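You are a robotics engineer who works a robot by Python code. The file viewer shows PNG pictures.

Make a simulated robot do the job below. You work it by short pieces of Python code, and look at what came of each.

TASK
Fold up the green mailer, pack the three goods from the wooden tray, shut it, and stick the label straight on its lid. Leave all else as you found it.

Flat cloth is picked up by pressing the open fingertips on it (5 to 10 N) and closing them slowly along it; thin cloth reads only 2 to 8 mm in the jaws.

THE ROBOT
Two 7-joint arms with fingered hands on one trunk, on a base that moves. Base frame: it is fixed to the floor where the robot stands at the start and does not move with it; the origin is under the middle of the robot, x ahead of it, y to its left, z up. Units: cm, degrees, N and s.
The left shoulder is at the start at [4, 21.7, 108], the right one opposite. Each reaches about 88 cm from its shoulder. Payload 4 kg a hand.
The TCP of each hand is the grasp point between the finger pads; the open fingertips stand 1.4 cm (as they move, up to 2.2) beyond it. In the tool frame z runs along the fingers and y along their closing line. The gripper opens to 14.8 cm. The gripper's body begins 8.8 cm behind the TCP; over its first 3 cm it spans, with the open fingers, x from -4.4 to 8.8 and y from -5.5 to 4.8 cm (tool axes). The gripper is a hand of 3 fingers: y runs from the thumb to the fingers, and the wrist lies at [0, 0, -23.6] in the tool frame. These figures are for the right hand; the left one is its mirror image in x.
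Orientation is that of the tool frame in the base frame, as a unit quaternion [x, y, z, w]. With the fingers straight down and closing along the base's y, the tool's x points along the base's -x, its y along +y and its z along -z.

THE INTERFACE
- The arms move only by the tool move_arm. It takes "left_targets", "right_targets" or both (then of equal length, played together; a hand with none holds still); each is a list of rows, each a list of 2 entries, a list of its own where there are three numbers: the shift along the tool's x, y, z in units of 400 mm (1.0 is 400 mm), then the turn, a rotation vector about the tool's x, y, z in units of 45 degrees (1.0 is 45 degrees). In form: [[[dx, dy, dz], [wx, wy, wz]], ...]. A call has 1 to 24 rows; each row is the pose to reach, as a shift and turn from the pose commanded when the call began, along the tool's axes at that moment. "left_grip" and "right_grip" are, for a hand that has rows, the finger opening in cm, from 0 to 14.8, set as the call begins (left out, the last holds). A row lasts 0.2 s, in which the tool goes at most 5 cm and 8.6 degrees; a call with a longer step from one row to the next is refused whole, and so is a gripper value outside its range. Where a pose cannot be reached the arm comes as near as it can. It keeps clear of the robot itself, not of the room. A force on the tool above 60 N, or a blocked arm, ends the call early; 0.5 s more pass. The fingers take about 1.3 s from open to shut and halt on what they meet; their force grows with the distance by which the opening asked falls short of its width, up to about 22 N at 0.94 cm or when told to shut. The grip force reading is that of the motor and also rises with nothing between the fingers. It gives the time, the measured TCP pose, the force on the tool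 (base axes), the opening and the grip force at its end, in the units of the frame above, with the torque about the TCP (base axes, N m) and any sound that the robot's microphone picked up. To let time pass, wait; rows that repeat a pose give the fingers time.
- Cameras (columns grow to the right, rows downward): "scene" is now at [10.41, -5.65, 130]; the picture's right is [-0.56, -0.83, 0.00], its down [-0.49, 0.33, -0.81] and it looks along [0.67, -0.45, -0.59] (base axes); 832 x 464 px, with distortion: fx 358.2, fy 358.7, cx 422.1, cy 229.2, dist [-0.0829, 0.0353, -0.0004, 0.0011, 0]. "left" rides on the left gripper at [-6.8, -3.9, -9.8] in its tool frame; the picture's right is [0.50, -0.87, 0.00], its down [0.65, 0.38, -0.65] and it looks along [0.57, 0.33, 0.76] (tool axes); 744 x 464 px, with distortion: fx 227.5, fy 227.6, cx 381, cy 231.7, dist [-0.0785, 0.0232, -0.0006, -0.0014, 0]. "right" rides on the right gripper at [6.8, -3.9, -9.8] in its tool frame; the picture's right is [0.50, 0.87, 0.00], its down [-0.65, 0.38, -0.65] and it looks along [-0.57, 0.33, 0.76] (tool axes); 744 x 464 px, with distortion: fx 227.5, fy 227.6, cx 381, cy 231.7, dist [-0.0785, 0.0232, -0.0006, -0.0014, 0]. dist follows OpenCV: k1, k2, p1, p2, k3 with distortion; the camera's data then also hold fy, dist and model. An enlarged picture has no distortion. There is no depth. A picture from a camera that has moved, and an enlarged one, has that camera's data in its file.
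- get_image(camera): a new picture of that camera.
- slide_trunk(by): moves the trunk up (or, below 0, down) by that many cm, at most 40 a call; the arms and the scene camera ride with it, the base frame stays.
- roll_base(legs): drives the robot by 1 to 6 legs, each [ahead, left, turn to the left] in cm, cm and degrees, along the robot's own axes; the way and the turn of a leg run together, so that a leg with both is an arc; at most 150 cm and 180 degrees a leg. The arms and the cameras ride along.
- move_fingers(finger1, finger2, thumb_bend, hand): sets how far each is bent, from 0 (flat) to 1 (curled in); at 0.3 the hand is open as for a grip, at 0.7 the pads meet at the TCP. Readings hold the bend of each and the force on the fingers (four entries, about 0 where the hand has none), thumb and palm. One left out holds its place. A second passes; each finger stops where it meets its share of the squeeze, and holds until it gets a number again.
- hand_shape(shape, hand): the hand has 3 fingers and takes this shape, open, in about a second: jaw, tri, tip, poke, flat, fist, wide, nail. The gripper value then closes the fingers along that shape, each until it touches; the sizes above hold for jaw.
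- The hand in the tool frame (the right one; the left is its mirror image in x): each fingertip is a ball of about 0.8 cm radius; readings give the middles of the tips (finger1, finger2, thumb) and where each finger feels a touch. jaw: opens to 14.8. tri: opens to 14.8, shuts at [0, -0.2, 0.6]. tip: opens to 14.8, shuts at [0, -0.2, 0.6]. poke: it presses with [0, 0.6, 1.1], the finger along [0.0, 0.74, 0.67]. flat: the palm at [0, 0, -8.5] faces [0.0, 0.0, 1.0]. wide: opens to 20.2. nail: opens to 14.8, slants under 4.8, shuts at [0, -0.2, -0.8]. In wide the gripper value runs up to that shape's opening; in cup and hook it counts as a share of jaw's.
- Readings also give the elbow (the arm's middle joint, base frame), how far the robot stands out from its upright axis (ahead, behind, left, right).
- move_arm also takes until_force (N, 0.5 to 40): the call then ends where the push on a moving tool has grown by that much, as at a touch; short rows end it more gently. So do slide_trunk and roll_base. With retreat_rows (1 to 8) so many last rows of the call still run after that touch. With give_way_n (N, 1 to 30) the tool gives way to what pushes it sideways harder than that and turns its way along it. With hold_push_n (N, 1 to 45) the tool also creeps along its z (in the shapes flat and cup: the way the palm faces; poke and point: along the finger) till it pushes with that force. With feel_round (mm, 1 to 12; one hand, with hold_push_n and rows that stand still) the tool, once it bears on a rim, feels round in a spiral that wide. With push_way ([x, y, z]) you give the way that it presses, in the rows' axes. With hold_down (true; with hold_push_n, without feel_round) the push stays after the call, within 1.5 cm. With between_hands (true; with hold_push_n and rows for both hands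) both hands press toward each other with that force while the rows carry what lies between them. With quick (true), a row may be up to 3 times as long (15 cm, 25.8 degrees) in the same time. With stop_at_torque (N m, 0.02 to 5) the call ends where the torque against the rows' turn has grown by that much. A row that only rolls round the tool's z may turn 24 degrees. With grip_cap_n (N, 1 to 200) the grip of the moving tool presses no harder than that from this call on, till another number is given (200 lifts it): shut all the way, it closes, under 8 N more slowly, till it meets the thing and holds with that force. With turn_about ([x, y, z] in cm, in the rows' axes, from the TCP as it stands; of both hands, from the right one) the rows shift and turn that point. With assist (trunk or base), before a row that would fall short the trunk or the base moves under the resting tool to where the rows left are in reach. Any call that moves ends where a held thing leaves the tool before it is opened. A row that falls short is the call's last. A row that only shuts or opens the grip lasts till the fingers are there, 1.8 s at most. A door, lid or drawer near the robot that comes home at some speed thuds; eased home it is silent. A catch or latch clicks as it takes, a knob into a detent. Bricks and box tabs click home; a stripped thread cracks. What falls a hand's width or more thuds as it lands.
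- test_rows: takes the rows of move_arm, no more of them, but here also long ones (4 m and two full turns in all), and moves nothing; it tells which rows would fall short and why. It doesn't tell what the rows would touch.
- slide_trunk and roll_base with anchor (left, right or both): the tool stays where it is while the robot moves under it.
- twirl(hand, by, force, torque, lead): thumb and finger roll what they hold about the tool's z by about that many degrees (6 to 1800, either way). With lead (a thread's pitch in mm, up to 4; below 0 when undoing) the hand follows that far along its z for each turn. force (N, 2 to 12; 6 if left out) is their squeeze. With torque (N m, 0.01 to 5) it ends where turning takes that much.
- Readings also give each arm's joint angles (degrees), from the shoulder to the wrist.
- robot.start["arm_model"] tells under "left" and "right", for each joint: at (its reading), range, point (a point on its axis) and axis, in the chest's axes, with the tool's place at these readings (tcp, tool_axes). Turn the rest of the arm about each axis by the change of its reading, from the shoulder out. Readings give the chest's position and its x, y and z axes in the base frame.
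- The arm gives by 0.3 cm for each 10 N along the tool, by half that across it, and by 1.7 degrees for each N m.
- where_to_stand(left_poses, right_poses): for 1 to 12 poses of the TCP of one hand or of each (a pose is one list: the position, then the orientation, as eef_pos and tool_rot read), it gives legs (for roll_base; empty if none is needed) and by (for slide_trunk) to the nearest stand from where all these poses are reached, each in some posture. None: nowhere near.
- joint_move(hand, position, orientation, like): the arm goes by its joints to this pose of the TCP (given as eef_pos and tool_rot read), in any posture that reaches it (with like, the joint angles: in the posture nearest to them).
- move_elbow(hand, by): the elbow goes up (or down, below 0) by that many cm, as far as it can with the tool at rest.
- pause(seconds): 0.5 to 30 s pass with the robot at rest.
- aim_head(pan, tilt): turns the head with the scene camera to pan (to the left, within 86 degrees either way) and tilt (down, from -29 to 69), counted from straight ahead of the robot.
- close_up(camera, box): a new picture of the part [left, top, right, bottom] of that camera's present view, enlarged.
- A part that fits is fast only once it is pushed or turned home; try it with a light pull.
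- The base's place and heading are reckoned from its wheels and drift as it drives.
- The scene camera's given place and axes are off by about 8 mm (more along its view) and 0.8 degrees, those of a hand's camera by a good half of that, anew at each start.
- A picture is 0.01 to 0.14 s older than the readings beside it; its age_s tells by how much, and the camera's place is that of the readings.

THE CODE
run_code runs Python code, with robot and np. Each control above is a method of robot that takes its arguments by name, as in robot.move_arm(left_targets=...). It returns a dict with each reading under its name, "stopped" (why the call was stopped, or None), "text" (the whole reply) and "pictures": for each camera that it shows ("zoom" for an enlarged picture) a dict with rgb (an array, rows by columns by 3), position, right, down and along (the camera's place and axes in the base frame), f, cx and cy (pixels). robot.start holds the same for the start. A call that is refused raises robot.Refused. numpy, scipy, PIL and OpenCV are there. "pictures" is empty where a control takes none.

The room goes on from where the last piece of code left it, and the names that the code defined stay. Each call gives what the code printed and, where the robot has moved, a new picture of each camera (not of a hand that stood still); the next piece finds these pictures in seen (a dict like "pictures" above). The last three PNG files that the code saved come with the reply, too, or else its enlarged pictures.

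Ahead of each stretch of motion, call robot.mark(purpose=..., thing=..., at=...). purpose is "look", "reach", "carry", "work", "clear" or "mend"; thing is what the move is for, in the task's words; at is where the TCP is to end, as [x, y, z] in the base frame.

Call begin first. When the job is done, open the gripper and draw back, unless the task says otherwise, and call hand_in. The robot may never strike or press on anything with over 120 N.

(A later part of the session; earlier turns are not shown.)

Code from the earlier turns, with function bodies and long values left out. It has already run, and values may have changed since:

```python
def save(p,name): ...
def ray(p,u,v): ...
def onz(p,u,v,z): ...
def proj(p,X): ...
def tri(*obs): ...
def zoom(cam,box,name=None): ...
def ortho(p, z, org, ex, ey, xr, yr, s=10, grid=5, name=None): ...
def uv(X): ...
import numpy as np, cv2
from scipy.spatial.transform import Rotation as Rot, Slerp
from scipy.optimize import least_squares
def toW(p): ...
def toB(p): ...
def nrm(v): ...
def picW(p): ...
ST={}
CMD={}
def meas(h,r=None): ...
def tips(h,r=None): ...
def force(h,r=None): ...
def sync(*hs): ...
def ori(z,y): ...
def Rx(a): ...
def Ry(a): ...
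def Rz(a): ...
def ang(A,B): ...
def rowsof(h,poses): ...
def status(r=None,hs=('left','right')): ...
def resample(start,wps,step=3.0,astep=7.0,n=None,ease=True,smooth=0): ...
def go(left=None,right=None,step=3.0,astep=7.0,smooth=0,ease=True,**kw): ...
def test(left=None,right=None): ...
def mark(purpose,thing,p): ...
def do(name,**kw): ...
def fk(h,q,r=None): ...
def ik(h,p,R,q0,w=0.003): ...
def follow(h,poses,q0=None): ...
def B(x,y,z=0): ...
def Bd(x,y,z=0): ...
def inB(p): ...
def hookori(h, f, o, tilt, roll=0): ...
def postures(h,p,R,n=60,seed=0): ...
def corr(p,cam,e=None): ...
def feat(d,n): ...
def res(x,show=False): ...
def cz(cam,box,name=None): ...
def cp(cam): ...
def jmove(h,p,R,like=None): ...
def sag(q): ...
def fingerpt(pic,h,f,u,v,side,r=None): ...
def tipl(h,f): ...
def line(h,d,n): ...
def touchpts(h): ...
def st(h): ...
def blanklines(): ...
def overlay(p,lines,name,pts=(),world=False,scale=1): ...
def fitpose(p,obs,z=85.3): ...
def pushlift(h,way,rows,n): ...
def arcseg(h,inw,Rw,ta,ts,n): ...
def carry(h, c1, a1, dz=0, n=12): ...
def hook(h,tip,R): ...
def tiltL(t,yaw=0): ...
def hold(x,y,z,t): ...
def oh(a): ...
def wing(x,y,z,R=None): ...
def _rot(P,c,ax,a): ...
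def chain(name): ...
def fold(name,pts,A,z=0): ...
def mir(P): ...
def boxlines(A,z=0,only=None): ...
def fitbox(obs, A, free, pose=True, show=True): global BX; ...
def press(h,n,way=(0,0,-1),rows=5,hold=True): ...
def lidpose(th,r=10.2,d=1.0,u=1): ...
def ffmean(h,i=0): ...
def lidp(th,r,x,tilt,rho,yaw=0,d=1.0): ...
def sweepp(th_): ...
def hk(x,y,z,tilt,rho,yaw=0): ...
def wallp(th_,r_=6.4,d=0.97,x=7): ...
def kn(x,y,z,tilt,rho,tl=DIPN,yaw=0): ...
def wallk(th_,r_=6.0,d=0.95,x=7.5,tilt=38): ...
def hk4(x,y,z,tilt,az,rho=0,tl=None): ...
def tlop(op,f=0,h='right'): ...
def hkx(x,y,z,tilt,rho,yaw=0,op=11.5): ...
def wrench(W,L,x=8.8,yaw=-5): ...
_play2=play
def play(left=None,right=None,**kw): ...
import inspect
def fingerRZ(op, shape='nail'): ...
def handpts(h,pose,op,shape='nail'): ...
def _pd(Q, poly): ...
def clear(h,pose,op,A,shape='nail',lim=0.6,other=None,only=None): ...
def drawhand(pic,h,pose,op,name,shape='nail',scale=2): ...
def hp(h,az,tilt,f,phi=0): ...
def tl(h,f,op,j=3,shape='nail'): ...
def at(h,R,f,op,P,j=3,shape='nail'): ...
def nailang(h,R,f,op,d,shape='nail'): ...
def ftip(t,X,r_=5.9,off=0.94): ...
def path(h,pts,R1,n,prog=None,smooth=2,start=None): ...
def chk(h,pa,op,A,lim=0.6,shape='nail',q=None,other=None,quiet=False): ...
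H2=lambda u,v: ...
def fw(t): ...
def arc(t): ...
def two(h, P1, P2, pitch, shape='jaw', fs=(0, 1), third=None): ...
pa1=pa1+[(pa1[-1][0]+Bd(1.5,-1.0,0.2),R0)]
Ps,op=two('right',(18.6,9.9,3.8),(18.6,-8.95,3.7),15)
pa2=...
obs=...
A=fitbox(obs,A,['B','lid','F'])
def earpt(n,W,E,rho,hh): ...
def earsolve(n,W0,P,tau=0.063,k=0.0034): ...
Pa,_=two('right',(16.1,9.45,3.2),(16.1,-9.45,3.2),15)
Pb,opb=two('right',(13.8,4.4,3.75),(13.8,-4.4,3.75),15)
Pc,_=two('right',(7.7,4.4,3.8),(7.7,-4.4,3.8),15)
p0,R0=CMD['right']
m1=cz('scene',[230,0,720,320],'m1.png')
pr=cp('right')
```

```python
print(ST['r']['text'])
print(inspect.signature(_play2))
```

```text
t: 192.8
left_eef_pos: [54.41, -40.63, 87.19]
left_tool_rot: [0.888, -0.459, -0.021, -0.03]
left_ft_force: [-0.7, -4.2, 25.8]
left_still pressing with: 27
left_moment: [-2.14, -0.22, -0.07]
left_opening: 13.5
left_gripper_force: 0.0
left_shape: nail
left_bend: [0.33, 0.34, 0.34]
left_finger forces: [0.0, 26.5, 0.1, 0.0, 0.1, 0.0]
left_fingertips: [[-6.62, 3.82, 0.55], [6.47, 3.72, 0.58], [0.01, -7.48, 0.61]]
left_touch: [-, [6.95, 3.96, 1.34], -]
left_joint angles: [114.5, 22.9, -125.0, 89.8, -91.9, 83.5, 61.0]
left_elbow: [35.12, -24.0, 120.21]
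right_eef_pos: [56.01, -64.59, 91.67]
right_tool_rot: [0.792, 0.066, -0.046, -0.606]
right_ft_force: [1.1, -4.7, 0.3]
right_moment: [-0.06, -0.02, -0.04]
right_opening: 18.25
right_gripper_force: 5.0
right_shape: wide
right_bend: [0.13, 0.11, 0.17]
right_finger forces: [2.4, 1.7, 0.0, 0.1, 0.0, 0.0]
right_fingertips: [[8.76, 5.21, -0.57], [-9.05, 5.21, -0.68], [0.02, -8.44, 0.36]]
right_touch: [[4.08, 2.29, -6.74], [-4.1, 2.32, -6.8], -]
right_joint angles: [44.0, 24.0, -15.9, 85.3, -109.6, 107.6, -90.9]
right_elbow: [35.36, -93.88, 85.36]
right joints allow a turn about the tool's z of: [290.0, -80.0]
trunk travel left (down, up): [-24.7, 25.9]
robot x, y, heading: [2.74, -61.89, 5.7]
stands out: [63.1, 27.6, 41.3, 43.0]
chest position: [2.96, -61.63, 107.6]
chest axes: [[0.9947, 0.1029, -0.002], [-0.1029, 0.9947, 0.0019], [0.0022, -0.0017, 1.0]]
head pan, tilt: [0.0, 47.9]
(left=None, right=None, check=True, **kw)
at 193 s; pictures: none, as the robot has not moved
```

```python
mark('mend','green mailer: right ears',Pc[0])
Pb2=(Pb[0]+Bd(0.2,0,0.3),Pb[1])
play(right=resample(CMD['right'],[Pb2],n=3,ease=False))
print(inB(tips('right')).round(1),ST['r']['right_opening'])
play(right=[Pb2,Pb,Pb],rg=opb,grip_cap_n=200)
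st('right')
if ST['r']['right_opening']<10:
    mark('work','green mailer: right ears',Pc[0])
    play(right=resample(Pb,[Pc],n=7))
st(['left','right']);print(ST['r']['right_fingertips'],ST['r']['right_bend'])
m1=cz('scene',[230,0,720,320],'m1.png');pl=cp('left');pr=cp('right')
overlay(m1,boxlines(A),'o1.png',scale=2);overlay(pr,boxlines(A),'o3.png',scale=2)
```

```text
[[15.4  8.1  2.1]
 [15.4 -8.5  1.9]
 [11.3 -0.1 14.2]] 16.81
t 195.6 stop:  []
  right B [13.81  0.06  6.28] err [ 0.09  0.06 -0.08] F [ 1.1  -0.08  0.5 ] ff [0.1, 0.2, 0.0, 0.0, 0.0, 0.0] open 13.5
    tips [[14.27, 6.91, 2.31], [14.28, -6.8, 2.24], [11.55, 0.03, 12.05]] touch [None, None, None] q [45.0, 30.0, -15.0, 80.0, -106.0, 113.0, -99.0]
t 195.6 stop:  []
  left B [-16.14   2.49   1.82] err [0.31 0.2  0.  ] F [ 2.38 -0.91 26.5 ] ff [0.1, 26.6, 0.1, 0.0, 0.0, 0.0] open 13.53
    tips [[-20.45, -3.84, 1.57], [-8.55, 1.86, 0.66], [-19.43, 9.22, 1.45]] touch [None, [-8.13, 2.07, -0.07], None] q [114.0, 23.0, -125.0, 90.0, -92.0, 84.0, 61.0]
  right B [13.81  0.06  6.28] err [ 0.09  0.06 -0.08] F [ 1.1  -0.08  0.5 ] ff [0.1, 0.2, 0.0, 0.0, 0.0, 0.0] open 13.5
    tips [[14.27, 6.91, 2.31], [14.28, -6.8, 2.24], [11.55, 0.03, 12.05]] touch [None, None, None] q [45.0, 30.0, -15.0, 80.0, -106.0, 113.0, -99.0]
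[[6.83, 3.98, 0.63], [-6.88, 3.99, 0.57], [0.0, -6.16, 0.68]] [0.31, 0.31, 0.37]
at 196 s; pictures: scene, right, m1.png, o1.png, o3.png
```

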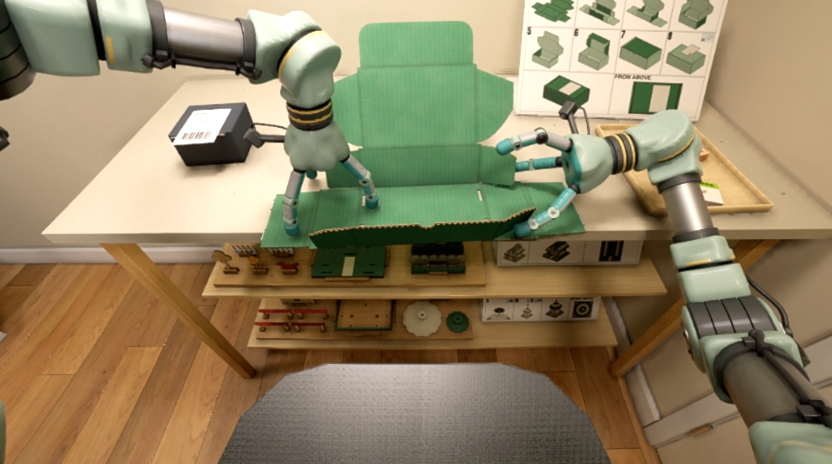

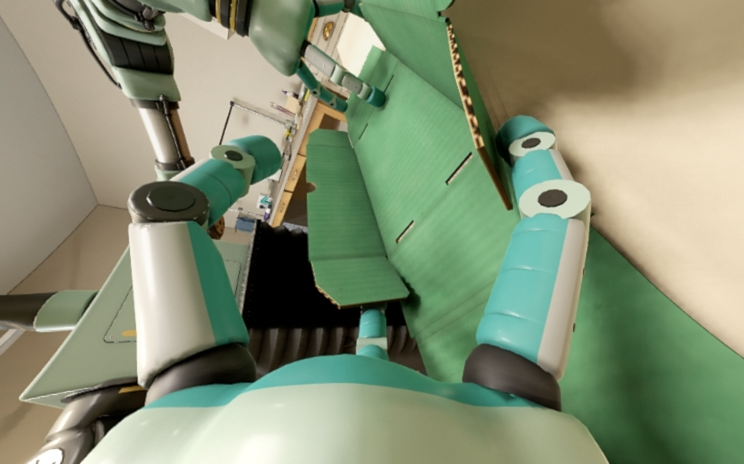

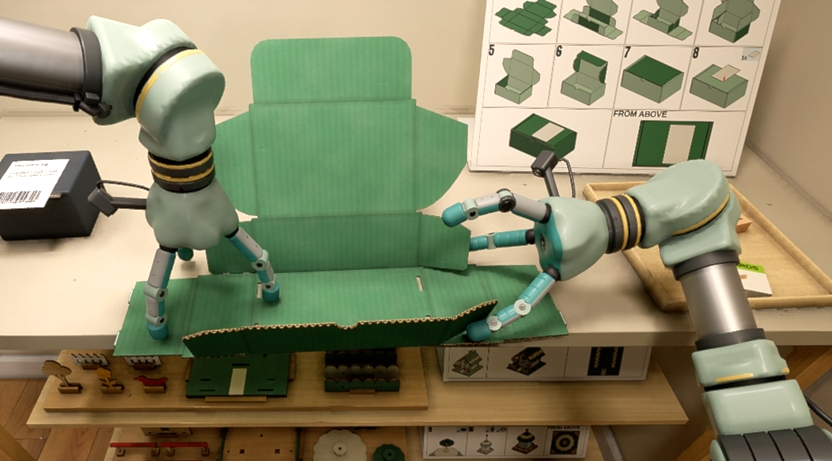

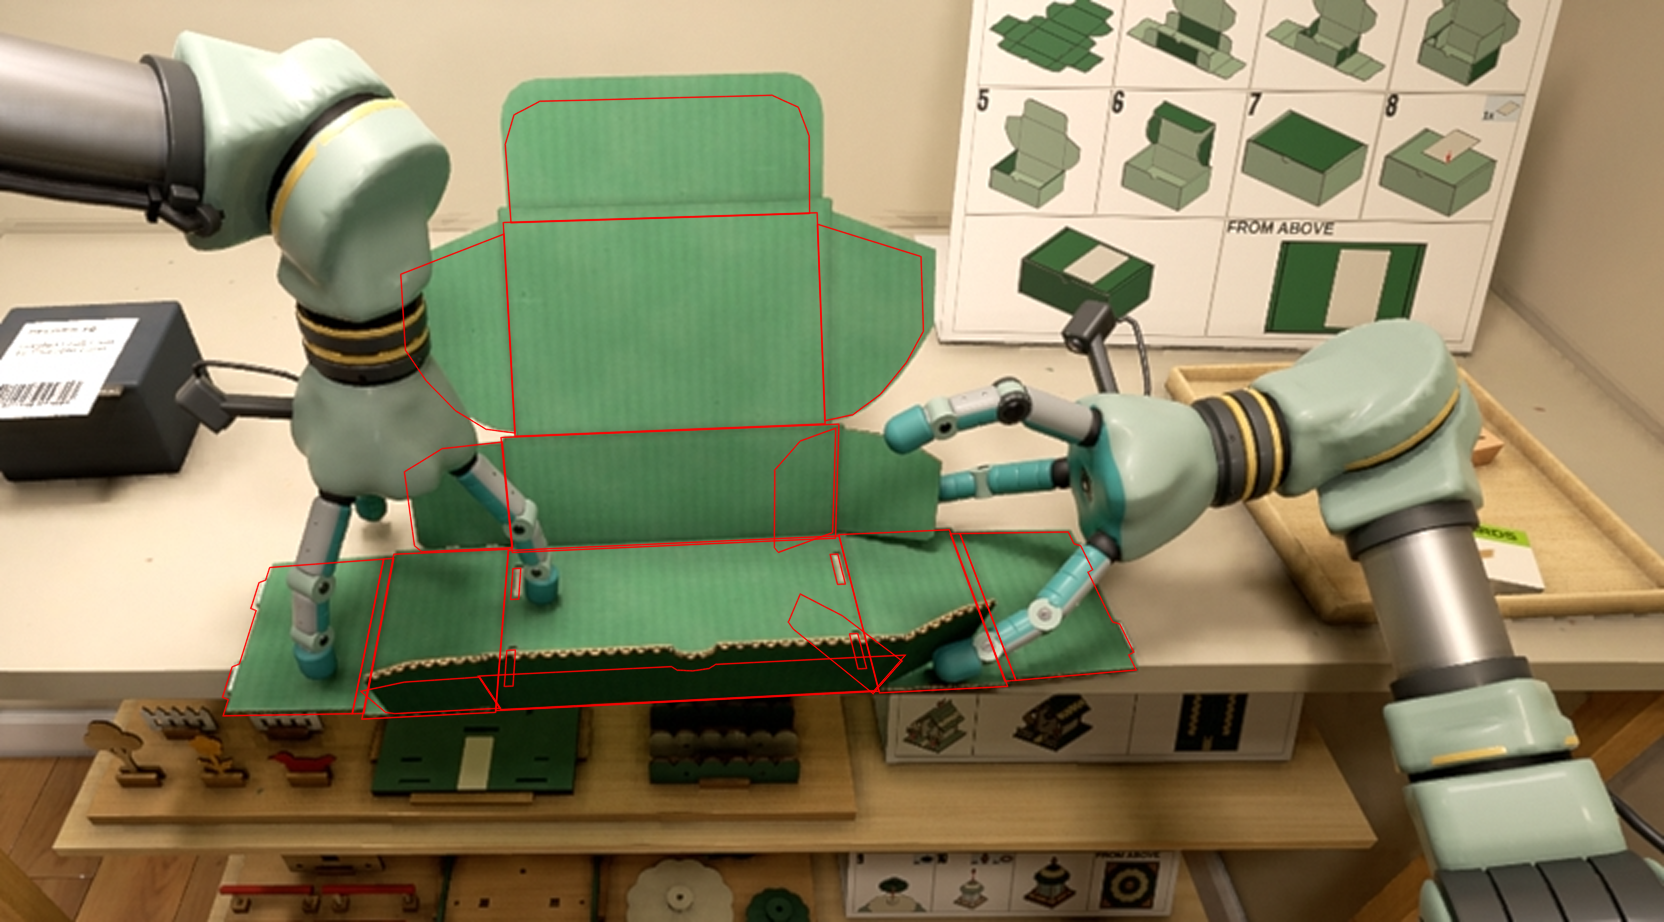

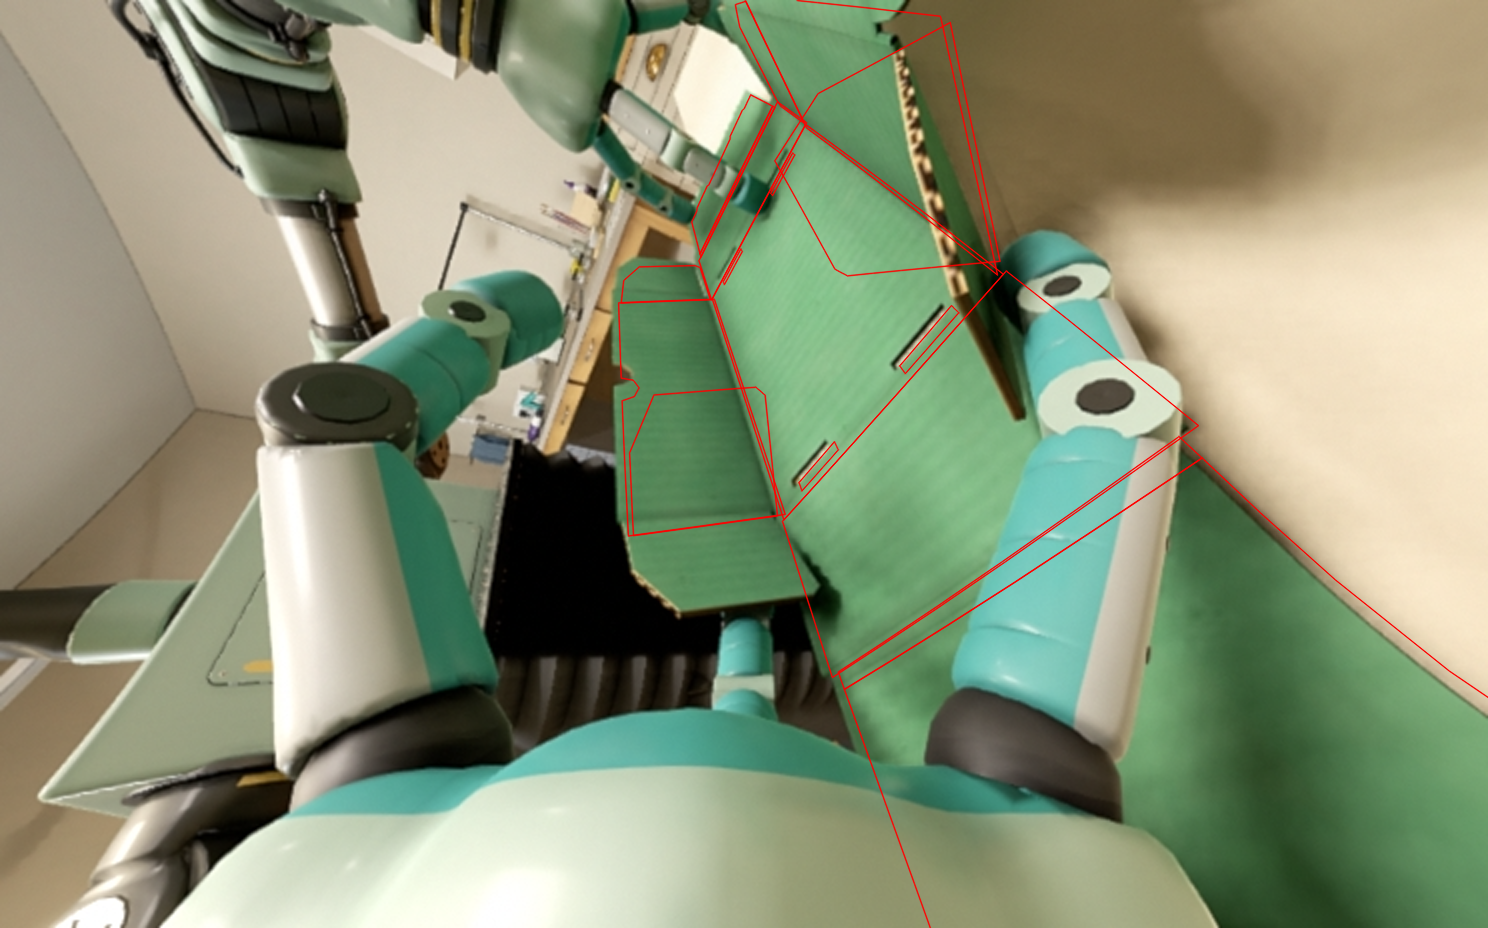

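```python
mark('work','green mailer: right ears',Pc[0])
do('move_fingers',finger1=0.47,finger2=0.47,hand='right');st('right');print(ST['r']['right_fingertips'],ST['r']['right_bend'])
tp=inB(tips('right'))
if abs(tp[0][1])<5 and abs(tp[1][1])<5:
    play(right=resample(Pb,[(Pb[0]+Bd(7.6-tp[:2,0].mean(),0,0.1),Pb[1])],n=7))
    st(['left','right'])
m1=cz('scene',[230,0,720,320],'m1.png');pl=cp('left');pr=cp('right')
overlay(m1,boxlines(A),'o1.png',scale=2);overlay(pr,boxlines(A),'o3.png',scale=2)
```

```text
t 197.2 stop:  []
  right B [13.86  0.06  6.25] err [ 0.14  0.06 -0.11] F [2.29 0.33 0.1 ] ff [1.4, 1.5, 0.1, 0.1, 0.1, 0.0] open 8.06
    tips [[13.54, 4.61, 3.54], [13.72, -5.32, 2.9], [11.54, 0.03, 11.56]] touch [[13.0, 4.38, 3.54], [13.27, -4.87, 3.12], None] q [45.0, 30.0, -15.0, 80.0, -107.0, 113.0, -99.0]
[[4.53, 2.55, 1.04], [-5.4, 3.17, 0.99], [-0.01, -5.73, 0.85]] [0.45, 0.4, 0.44]
at 197 s; pictures: scene, right, m1.png, o1.png, o3.png
```

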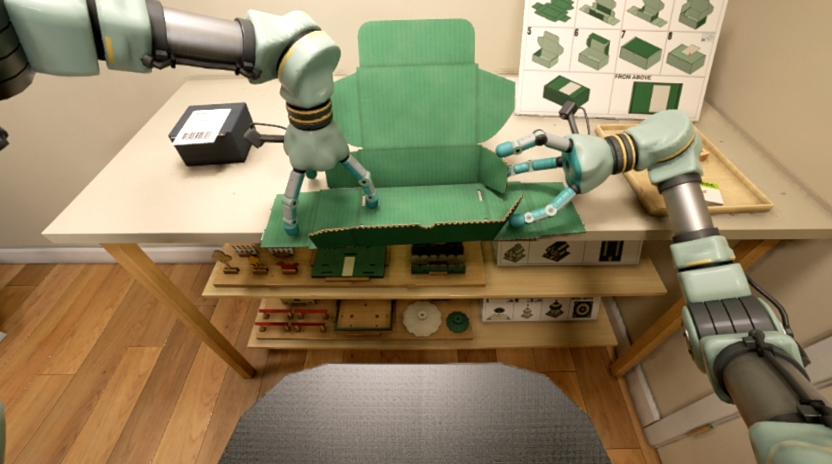

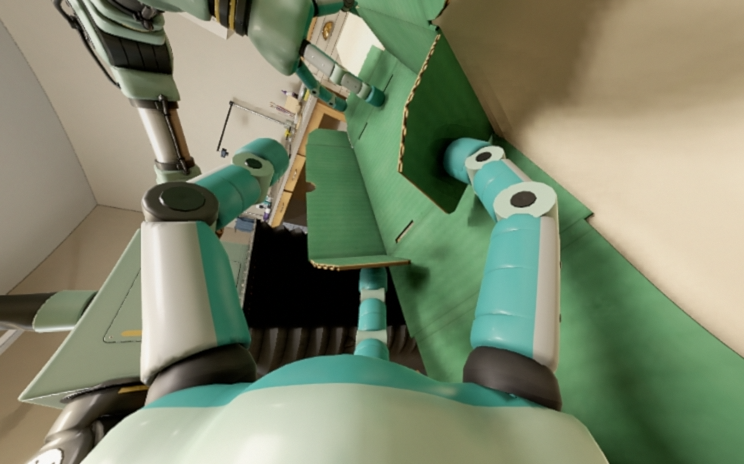

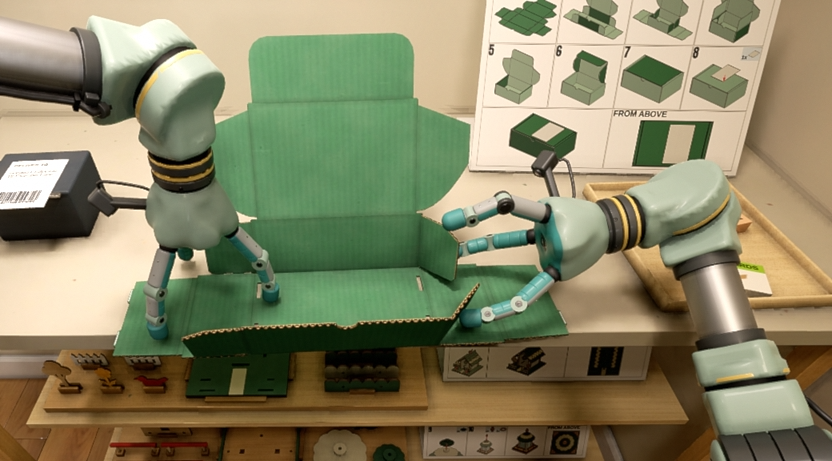

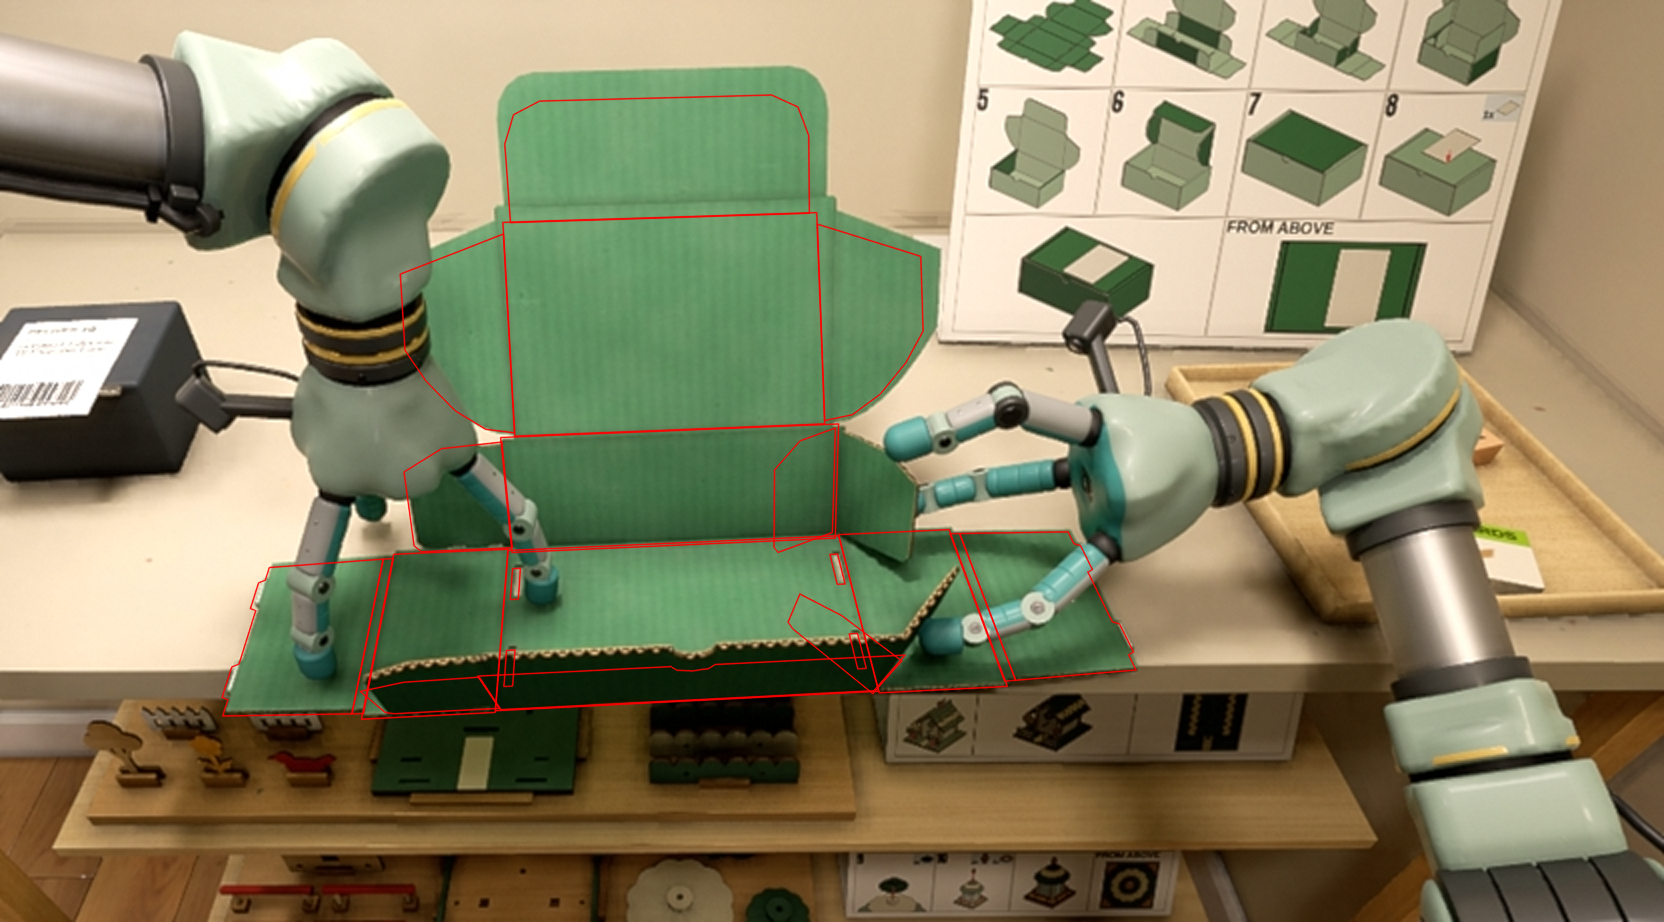

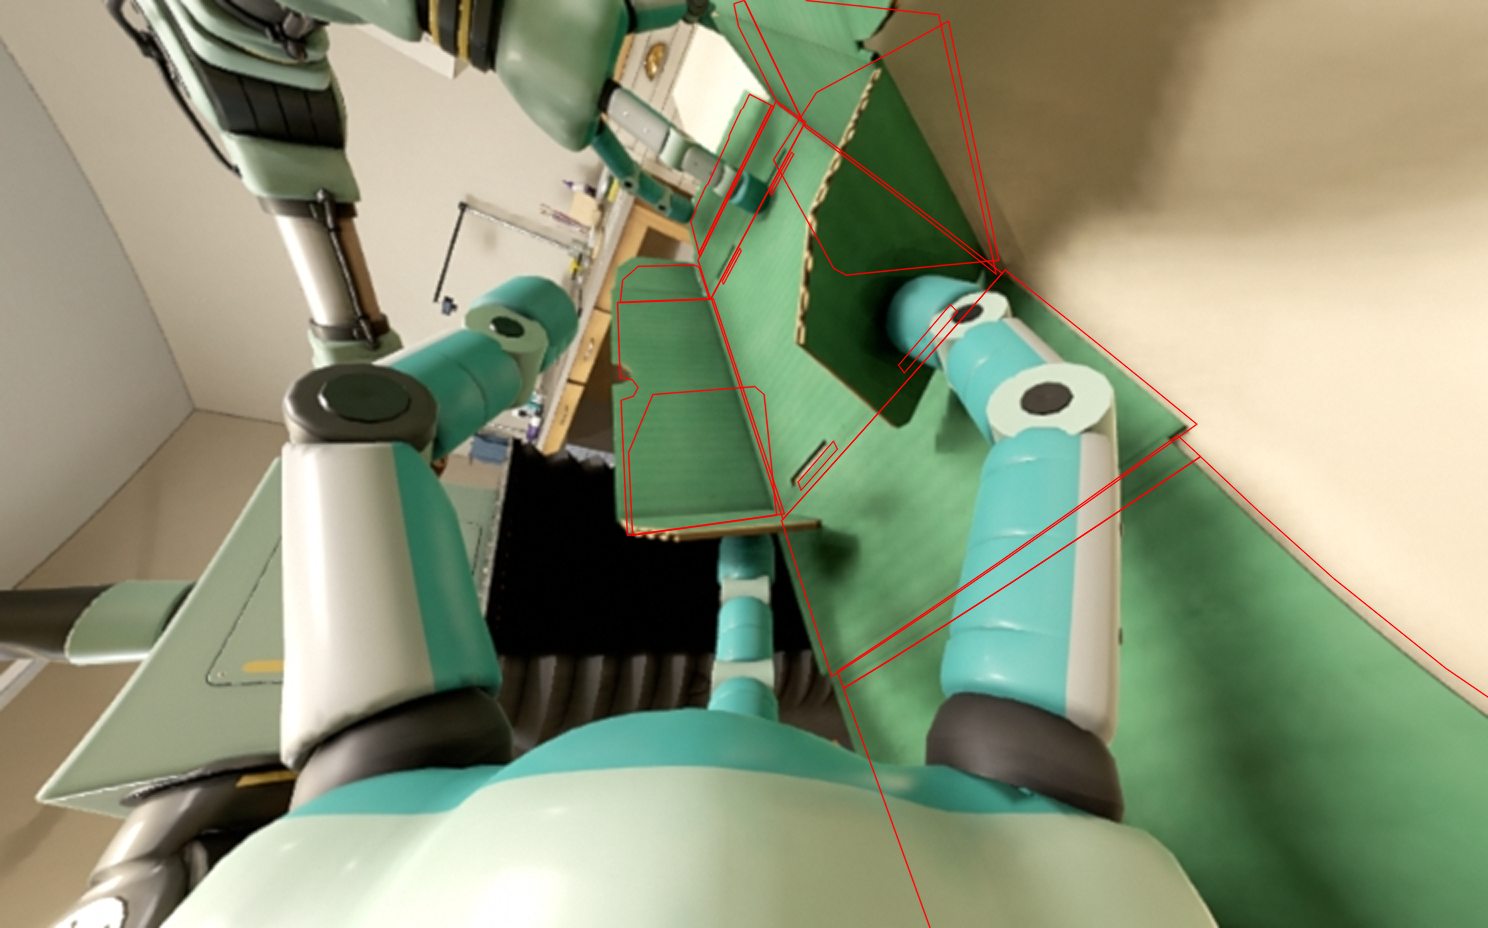

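```python
play(right=resample(Pb,[(Pb[0]+Bd(-1.5,0.3,0.2),Pb[1]),(Pb[0]+Bd(-5.5,0.3,0.35),Pb[1])],n=7))
st(['left','right']);print(ST['r']['right_bend'])
tp=inB(tips('right'));print(earsolve('eBR',72,tp[0]),earsolve('eFR',71.5,tp[1]))
m1=cz('scene',[230,0,720,320],'m1.png');pl=cp('left');pr=cp('right')
overlay(m1,boxlines(A),'o1.png',scale=2);overlay(pr,boxlines(A),'o3.png',scale=2)
```

```text
t 199.1 stop:  []
  left B [-16.1    2.49   1.82] err [0.35 0.2  0.  ] F [ 2.81 -1.38 27.1 ] ff [0.1, 26.2, 0.0, 0.0, 0.0, 0.1] open 13.5
    tips [[-20.41, -3.84, 1.57], [-8.65, 1.91, 0.68], [-19.4, 9.22, 1.45]] touch [None, [-8.19, 1.94, -0.02], None] q [114.0, 23.0, -125.0, 90.0, -92.0, 84.0, 61.0]
  right B [8.42 0.4  6.74] err [0.2  0.1  0.03] F [1.76 0.82 0.4 ] ff [0.6, 0.8, 0.1, 0.0, 0.1, 0.0] open 7.51
    tips [[8.06, 4.53, 4.18], [8.27, -4.61, 3.62], [6.1, 0.37, 12.05]] touch [[7.21, 4.95, 4.41], [7.15, -5.2, 3.65], None] q [45.0, 25.0, -16.0, 84.0, -109.0, 108.0, -92.0]
[0.48, 0.42, 0.47]
[ 63.6 134.9   4.5   2.9] [ 63.6 136.    4.1   2.4]
at 199 s; pictures: scene, right, m1.png, o1.png, o3.png
```

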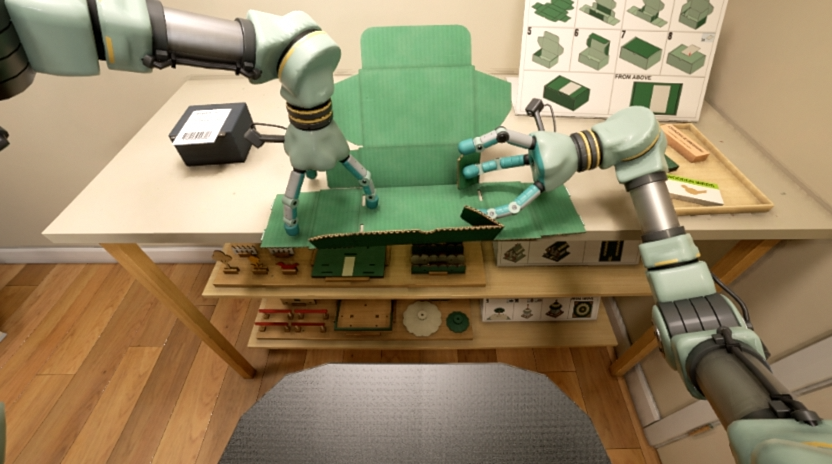

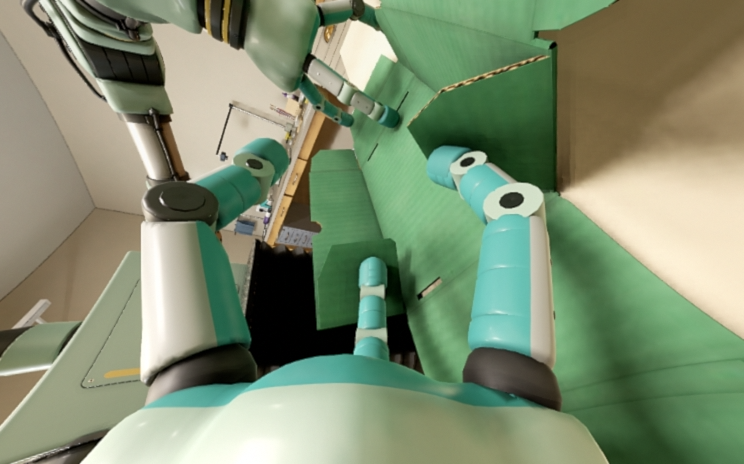

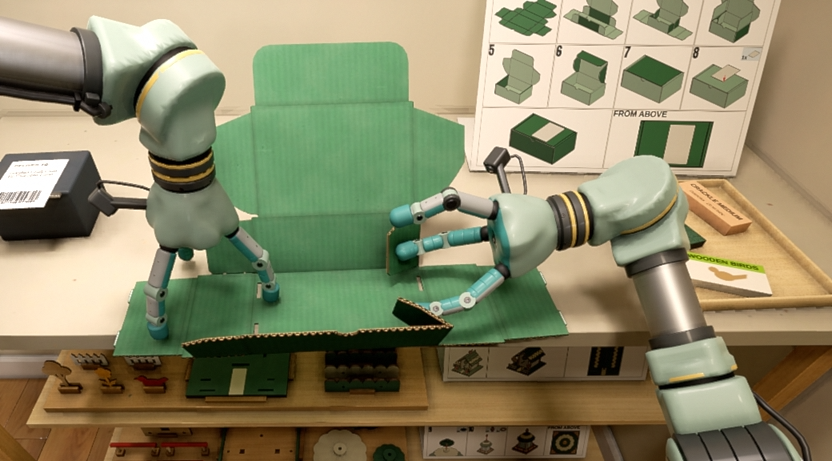

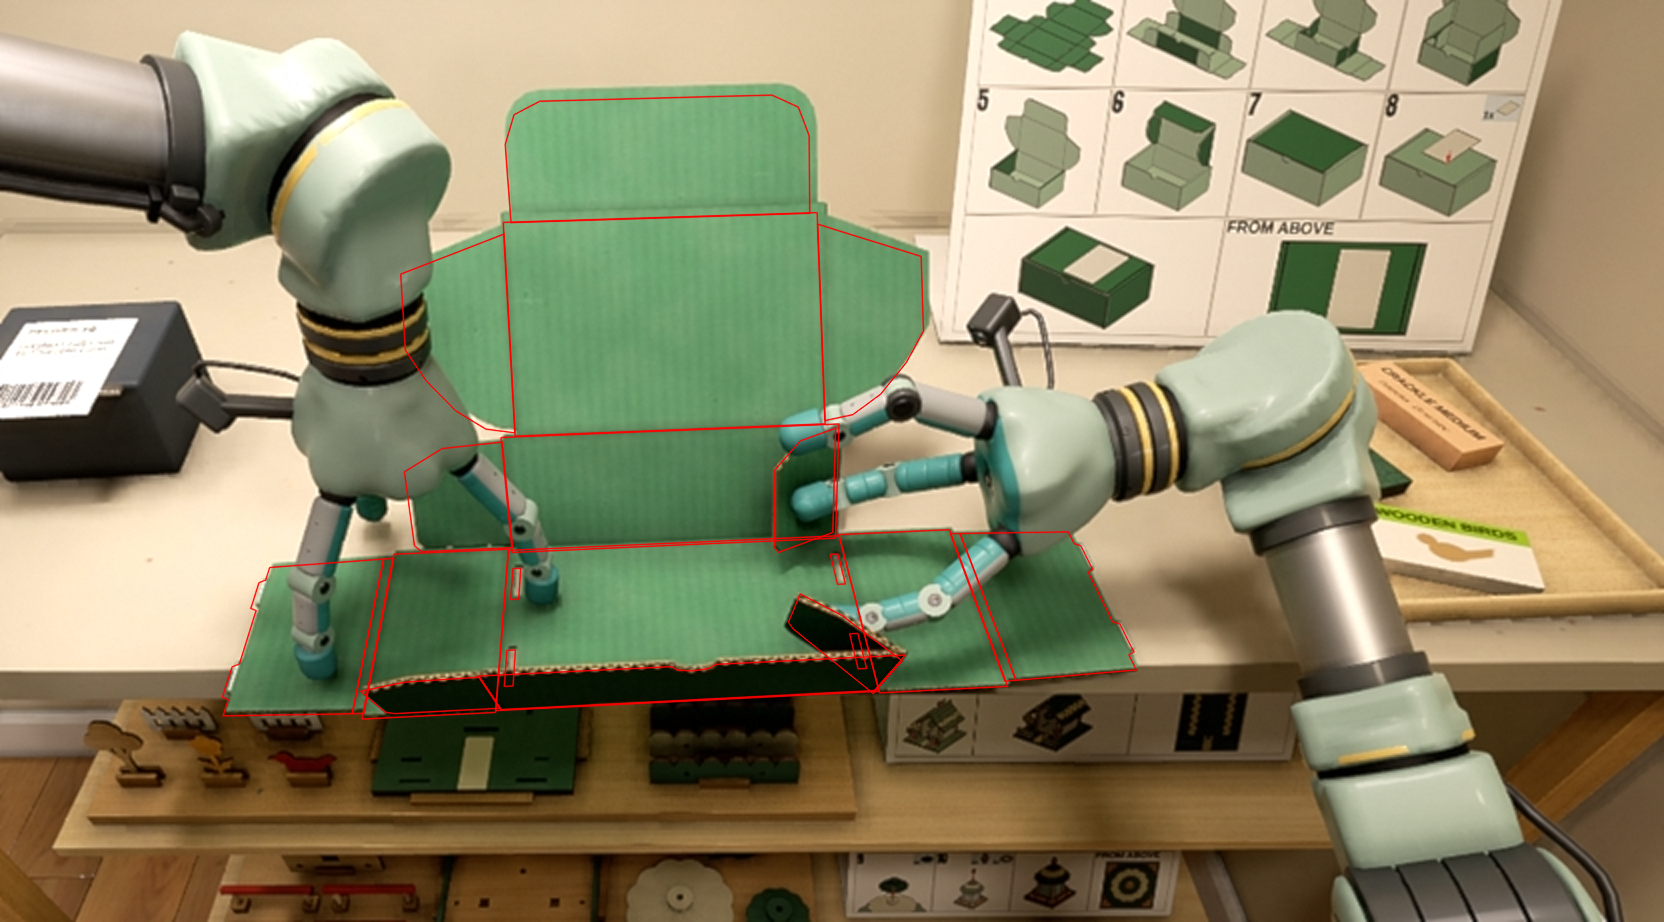

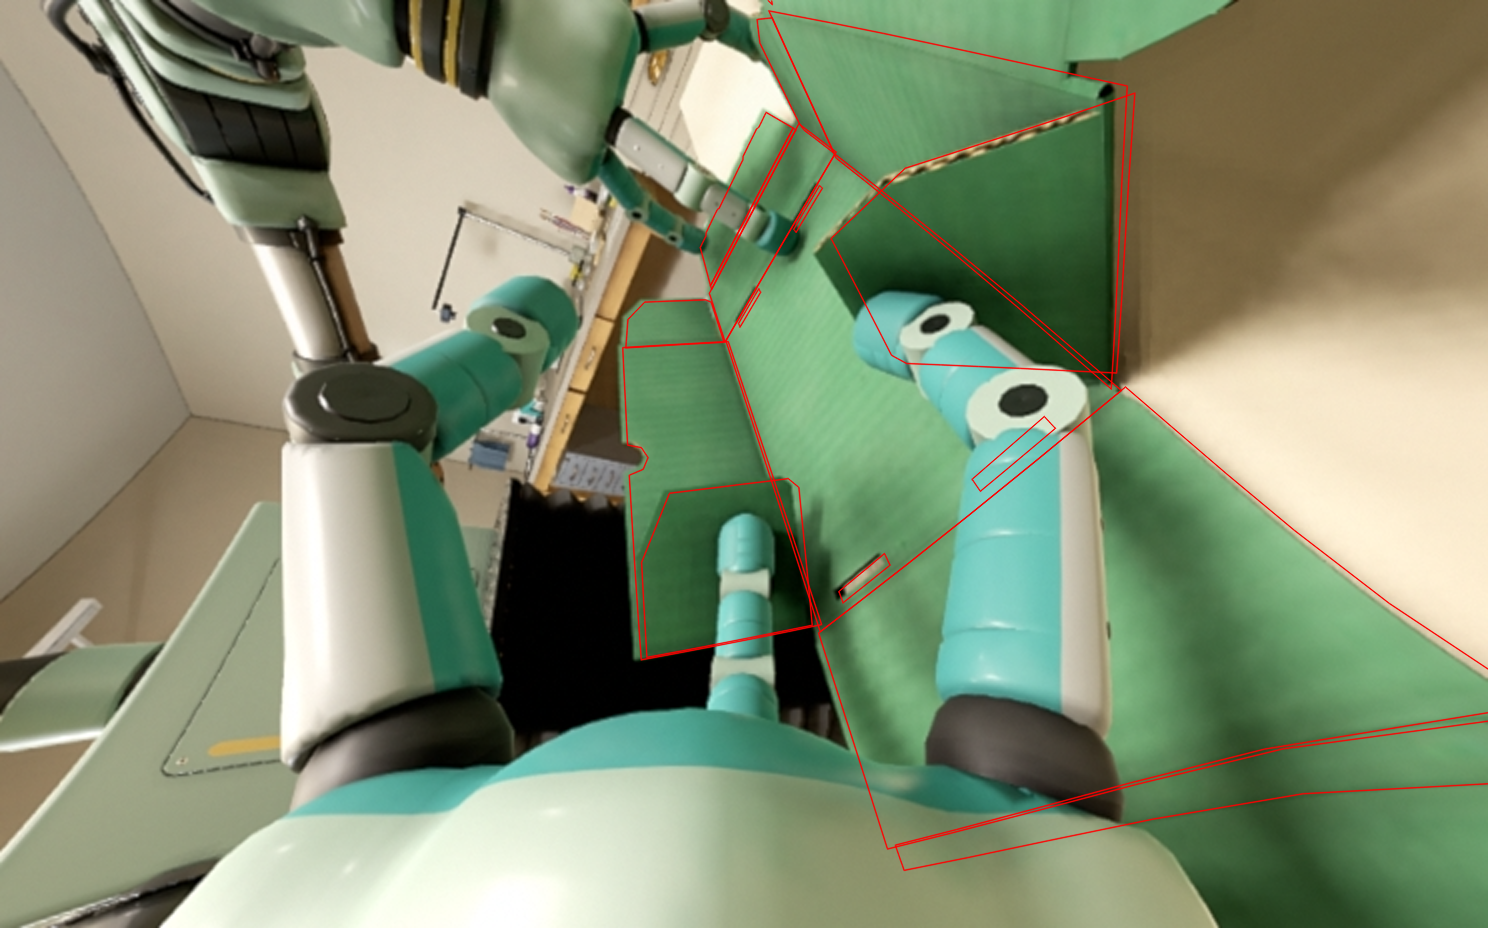

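```python
A.update(B=68,F=66,eBR=125,eFR=125)
tp=inB(tips('right'));p0,R0=CMD['right'];mid_t=np.array(ST['r']['right_fingertips'])[:2].mean(0)
def rfloor(pitch,X,z,Y=0.2):
    R=two('right',(0,1,0),(0,-1,0),pitch)[0][1]
    ft=np.array(ST['r']['right_fingertips']);d=R@(ft[0]-ft[1]);zt=R[:,2]
    R=Rot.from_rotvec(Bd(1,0)*-np.arctan2(d[2],np.hypot(d[0],d[1]))).as_matrix()@R
    return (B(X,Y,z)-R@mid_t,R)
Pf=rfloor(42,7.2,1.05);print(inB(Pf[0]+np.array(ST['r']['right_fingertips'])@Pf[1].T).round(2))
for E in(110,120,130,138):print(E,clear('right',Pf,[8.6,10,9.8],dict(A,eBR=E,eFR=E),'jaw',0.5))
print(follow('right',resample(CMD['right'],[Pf])))
for top in(0,2):
    def LR(az,tilt): return hp('left',az,tilt,top,180)
    ps=[(B(-16,0,8.5),LR(180,75)),(B(-8,0,6.5),LR(180,75)),(B(-20,0,7),LR(180,75)),(B(-27,-8,1),LR(-122,65)),(B(-22,-6,12),LR(-110,55)),(B(-14,0,15),LR(-95,40)),(B(-10.5,1,6),LR(-90,35))]
    q=None;cur=meas('left')
    for P_ in ps:
        q,e=follow('left',resample(cur,[P_],step=4,astep=12),q);cur=P_;print(top,inB(P_[0]).round(),q.round(),round(e,2),fk('left',q)[2][3].round())
```

```text
[[ 6.98  4.77  1.05]
 [ 7.42 -4.37  1.05]
 [ 1.68  0.89  7.36]]
110 {'f1>base': (0.41, 'tip', 'in'), 'f1>B': (0.37, 'mid', 'in'), 'f2>eFR': (-0.75, 'dist', 'in'), 'f1>eBR': (-0.93, 'mid', 'in')}
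120 {'f1>base': (0.41, 'tip', 'in'), 'f1>B': (0.37, 'mid', 'in'), 'f2>eFR': (-0.77, 'dist', 'in'), 'f1>eBR': (-0.97, 'mid', 'out')}
130 {'f1>base': (0.41, 'tip', 'in'), 'f1>B': (0.37, 'mid', 'in'), 'f2>eFR': (-0.92, 'dist', 'in'), 'f1>eBR': (-0.83, 'dist', 'in')}
138 {'f1>base': (0.41, 'tip', 'in'), 'f1>B': (0.37, 'mid', 'in'), 'f2>eFR': (-0.85, 'tip', 'out'), 'f1>eBR': (-0.87, 'dist', 'out')}
(array([  57.05,   26.13,  -34.24,   86.45, -124.43,  113.65,  -82.71]), np.float64(0.00024122873740159892))
0 [-16.   0.   8.] [  94.   57. -110.   92.  -19.   57.  125.] 0.0 [-51.   6. 108.]
0 [-8.  0.  6.] [  90.   49. -109.   96.  -14.   44.  128.] 0.0 [-47.  10. 107.]
0 [-20.  -0.   7.] [  92.   59. -111.   88.  -22.   65.  119.] 0.0 [-52.   5. 107.]
0 [-27.  -8.   1.] [ 101.   84. -134.  143.   -2.  -37.  157.] 0.35 [-58. -10. 107.]
0 [-22.  -6.  12.] [ 132.   62. -129.  143.   67.  -60.  155.] 3.36 [-53.  -1. 119.]
0 [-14.   0.  15.] [ 150.   17. -146.  125.   91.  -43.  171.] 1.36 [-31.   4. 137.]
0 [-10.   1.   6.] [ 137.    8. -146.  115.   97.  -42.  171.] 2.5 [-25.  10. 133.]
2 [-16.   0.   8.] [ 70.  57. -75.  92. -46.  63. -97.] 0.0 [-51.   5. 101.]
2 [-8.  0.  6.] [ 70.  49. -77.  96. -47.  50. -89.] 0.0 [-47.   9.  99.]
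2 [-20.  -0.   7.] [  68.   60.  -74.   88.  -45.   70. -105.] 0.0 [-52.   3. 101.]
2 [-27.  -8.   1.] [ -11.   72.   -8.  143. -163.   41.   31.] 0.35 [-56. -15.  96.]
2 [-22.  -6.  12.] [  53.   51.  -27.  143. -160.  119.    8.] 3.37 [-49.   5.  95.]
2 [-14.   0.  15.] [  94.   35.  -73.  127. -161.  128.   38.] 0.94 [-40.  15. 111.]
2 [-10.   1.   6.] [  90.   29.  -85.  121. -163.  120.   51.] 0.0 [-37.  17. 108.]
at 199 s; pictures: none, as the robot has not moved
```

```python
def swivel(h,q):
    P=fk(h,q)[2];return P[3].round()
for top in(0,1,2):
  for ph in(-60,):
    def LR(az,tilt,phi=0): return hp('left',az,tilt,top,180+phi)
    ps=[(B(-16,0,8.5),LR(180,72)),(B(-8,0,6.5),LR(180,72)),(B(-22,-2,7),LR(-170,72,20)),(B(-25,-4.5,4),LR(-150,70,60)),(B(-23,-3,14),LR(-135,60,40)),(B(-15.5,0,16),LR(-105,40,8)),(B(-9,1,11),LR(-92,35)),(B(-10.5,1,6),LR(-90,35))]
    q=None;cur=meas('left')
    for P_ in ps:
        q,e=follow('left',resample(cur,[P_],step=4,astep=12),q);cur=P_;print(top,inB(P_[0]).round(),q.round(),round(e,2),swivel('left',q))
R_=hp('left',-150,70,0,240);print([ (R_@tl('left',f,8)).round(1) for f in range(3)])
```

```text
0 [-16.   0.   8.] [  96.   57. -111.   93.  -22.   57.  129.] 0.0 [-51.   6. 109.]
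0 [-8.  0.  6.] [  92.   48. -110.   96.  -18.   43.  133.] 0.0 [-47.  10. 108.]
0 [-22.  -2.   7.] [  91.   69. -107.  102.  -25.   48.  114.] 0.0 [-55.  -1. 107.]
0 [-25.  -4.   4.] [  84.   81. -104.  121.  -30.   17.   95.] 0.0 [-57.  -8. 106.]
0 [-23.  -3.  14.] [ 141.   72. -146.  124.  -62.   19.  171.] 3.48 [-56.  -6. 116.]
0 [-16.  -0.  16.] [ 148.   27. -143.  127.   85.  -44.  153.] 7.39 [-37.   3. 135.]
0 [-9.  1. 11.] [ 144.    5. -146.  116.   99.  -40.  171.] 0.87 [-23.   7. 136.]
0 [-10.   1.   6.] [ 137.    8. -146.  115.   97.  -42.  171.] 2.5 [-25.  10. 133.]
1 [-16.   0.   8.] [ 80.  58. -87.  93. -41.  60.  22.] 0.0 [-51.   5. 104.]
1 [-8.  0.  6.] [ 78.  50. -88.  96. -41.  47.  30.] 0.0 [-48.   9. 103.]
1 [-22.  -2.   7.] [ 72.  70. -82. 102. -40.  52.   5.] 0.0 [-55.  -1. 103.]
1 [-25.  -4.   4.] [ 62.  82. -80. 121. -44.  20. -13.] 0.0 [-57.  -9. 104.]
1 [-23.  -3.  14.] [  82.   77.  -73.  134. -117.   47.   91.] 0.02 [-57.  -5. 107.]
1 [-16.  -0.  16.] [ 100.   43.  -77.  127. -145.  108.  149.] 0.0 [-45.  12. 113.]
1 [-9.  1. 11.] [  97.   27.  -83.  119. -155.  120.  170.] 0.0 [-36.  17. 112.]
1 [-10.   1.   6.] [  90.   29.  -84.  121. -163.  120.  171.] 0.05 [-37.  17. 108.]
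2 [-16.   0.   8.] [ 74.  57. -78.  93. -47.  62. -95.] 0.0 [-51.   5. 102.]
2 [-8.  0.  6.] [ 73.  49. -80.  96. -49.  50. -86.] 0.0 [-47.   9. 101.]
2 [-22.  -2.   7.] [  65.   69.  -72.  102.  -45.   54. -112.] 0.0 [-55.  -2. 102.]
2 [-25.  -4.   4.] [  54.   81.  -71.  121.  -49.   21. -130.] 0.0 [-57.  -9. 104.]
2 [-23.  -3.  14.] [  74.   77.  -64.  134. -118.   50.  -31.] 0.01 [-57.  -5. 106.]
2 [-16.  -0.  16.] [  96.   42.  -72.  127. -149.  113.   25.] 0.0 [-44.  13. 112.]
2 [-9.  1. 11.] [  94.   26.  -79.  119. -160.  125.   45.] 0.0 [-35.  18. 111.]
2 [-10.   1.   6.] [  90.   29.  -85.  121. -163.  120.   51.] 0.0 [-37.  17. 108.]
[array([ 3.4, -2.7,  2.1]), array([-1.1,  4.2,  2.1]), array([-0.9, -0.6, -4.7])]
at 199 s; pictures: none, as the robot has not moved
```

```python
print(ST['r']['right_gripper_force'],ST['r']['left_gripper_force'])
A.update(B=72,F=71.5,eBR=72,eFR=72)
p0,R0=CMD['right']
pa1=path('right',[p0+Bd(-0.6,0,0.3),p0+Bd(1.2,0,3.0),p0+Bd(2.0,0,6.0)],R0,5,smooth=1)
Pf=at('right',hp('right',0,58,1),1,13,(7.2,0.8,1.15),shape='jaw')
up=at('right',hp('right',0,62,1,12),1,13,(8.3,-0.3,8.5),shape='jaw')
pa2=resample(pa1[-1],[up,Pf],step=2.6,astep=8,smooth=1)
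print(len(pa2))
chk('right',pa2,[10.5]+[13]*(len(pa2)-1),A,lim=0.7,shape='jaw')
print([inB(Pf[0]+Pf[1]@tl('right',f,13,3,'jaw')).round(1) for f in range(3)])
for P_ in pa2: print(inB(P_[0]+P_[1]@tl('right',1,13,3,'jaw')).round(1),end=' ')
```

```text
1.0 0.1
11
  r 1 [ 9.2  0.5 13.2] 0.0 {'f2>eFR': (0.39, 'dist', 'in')}
  r 2 [ 8.5  0.6 13.6] 0.0 {'f2>eFR': (0.46, 'dist', 'in')}
  r 3 [ 7.7  0.8 14. ] 0.0 {'f2>eFR': (0.65, 'dist', 'in')}
  r 9 [4.1 0.9 8.9] 0.0 {'f2>eBR': (0.25, 'mid', 'in')}
  r 10 [3.8 0.8 7.7] 0.0 {'f2>base': (0.35, 'tip', 'in'), 'f2>eBR': (-0.14, 'mid', 'in')}
right end q [  57.   26.  -32.   88. -114.  104. -138.] worst 0.0 elbow [36. 13. 91.]
[array([ 1.4,  7.1, 10.4]), array([7.2, 0.8, 1.2]), array([ 1.4, -5.5, 10.4])]
[10.4 -5.7  8.9] [10.1 -5.1  8.6] [ 9.8 -4.3  8.3] [ 9.5 -3.4  8.2] [ 9.1 -2.5  8.2] [ 8.8 -1.5  8.3] [ 8.4 -0.5  7.9] [ 8.  -0.   6.3] [7.7 0.4 4.2] [7.4 0.7 2.4] [7.2 0.8 1.2]
at 199 s; pictures: none, as the robot has not moved
```

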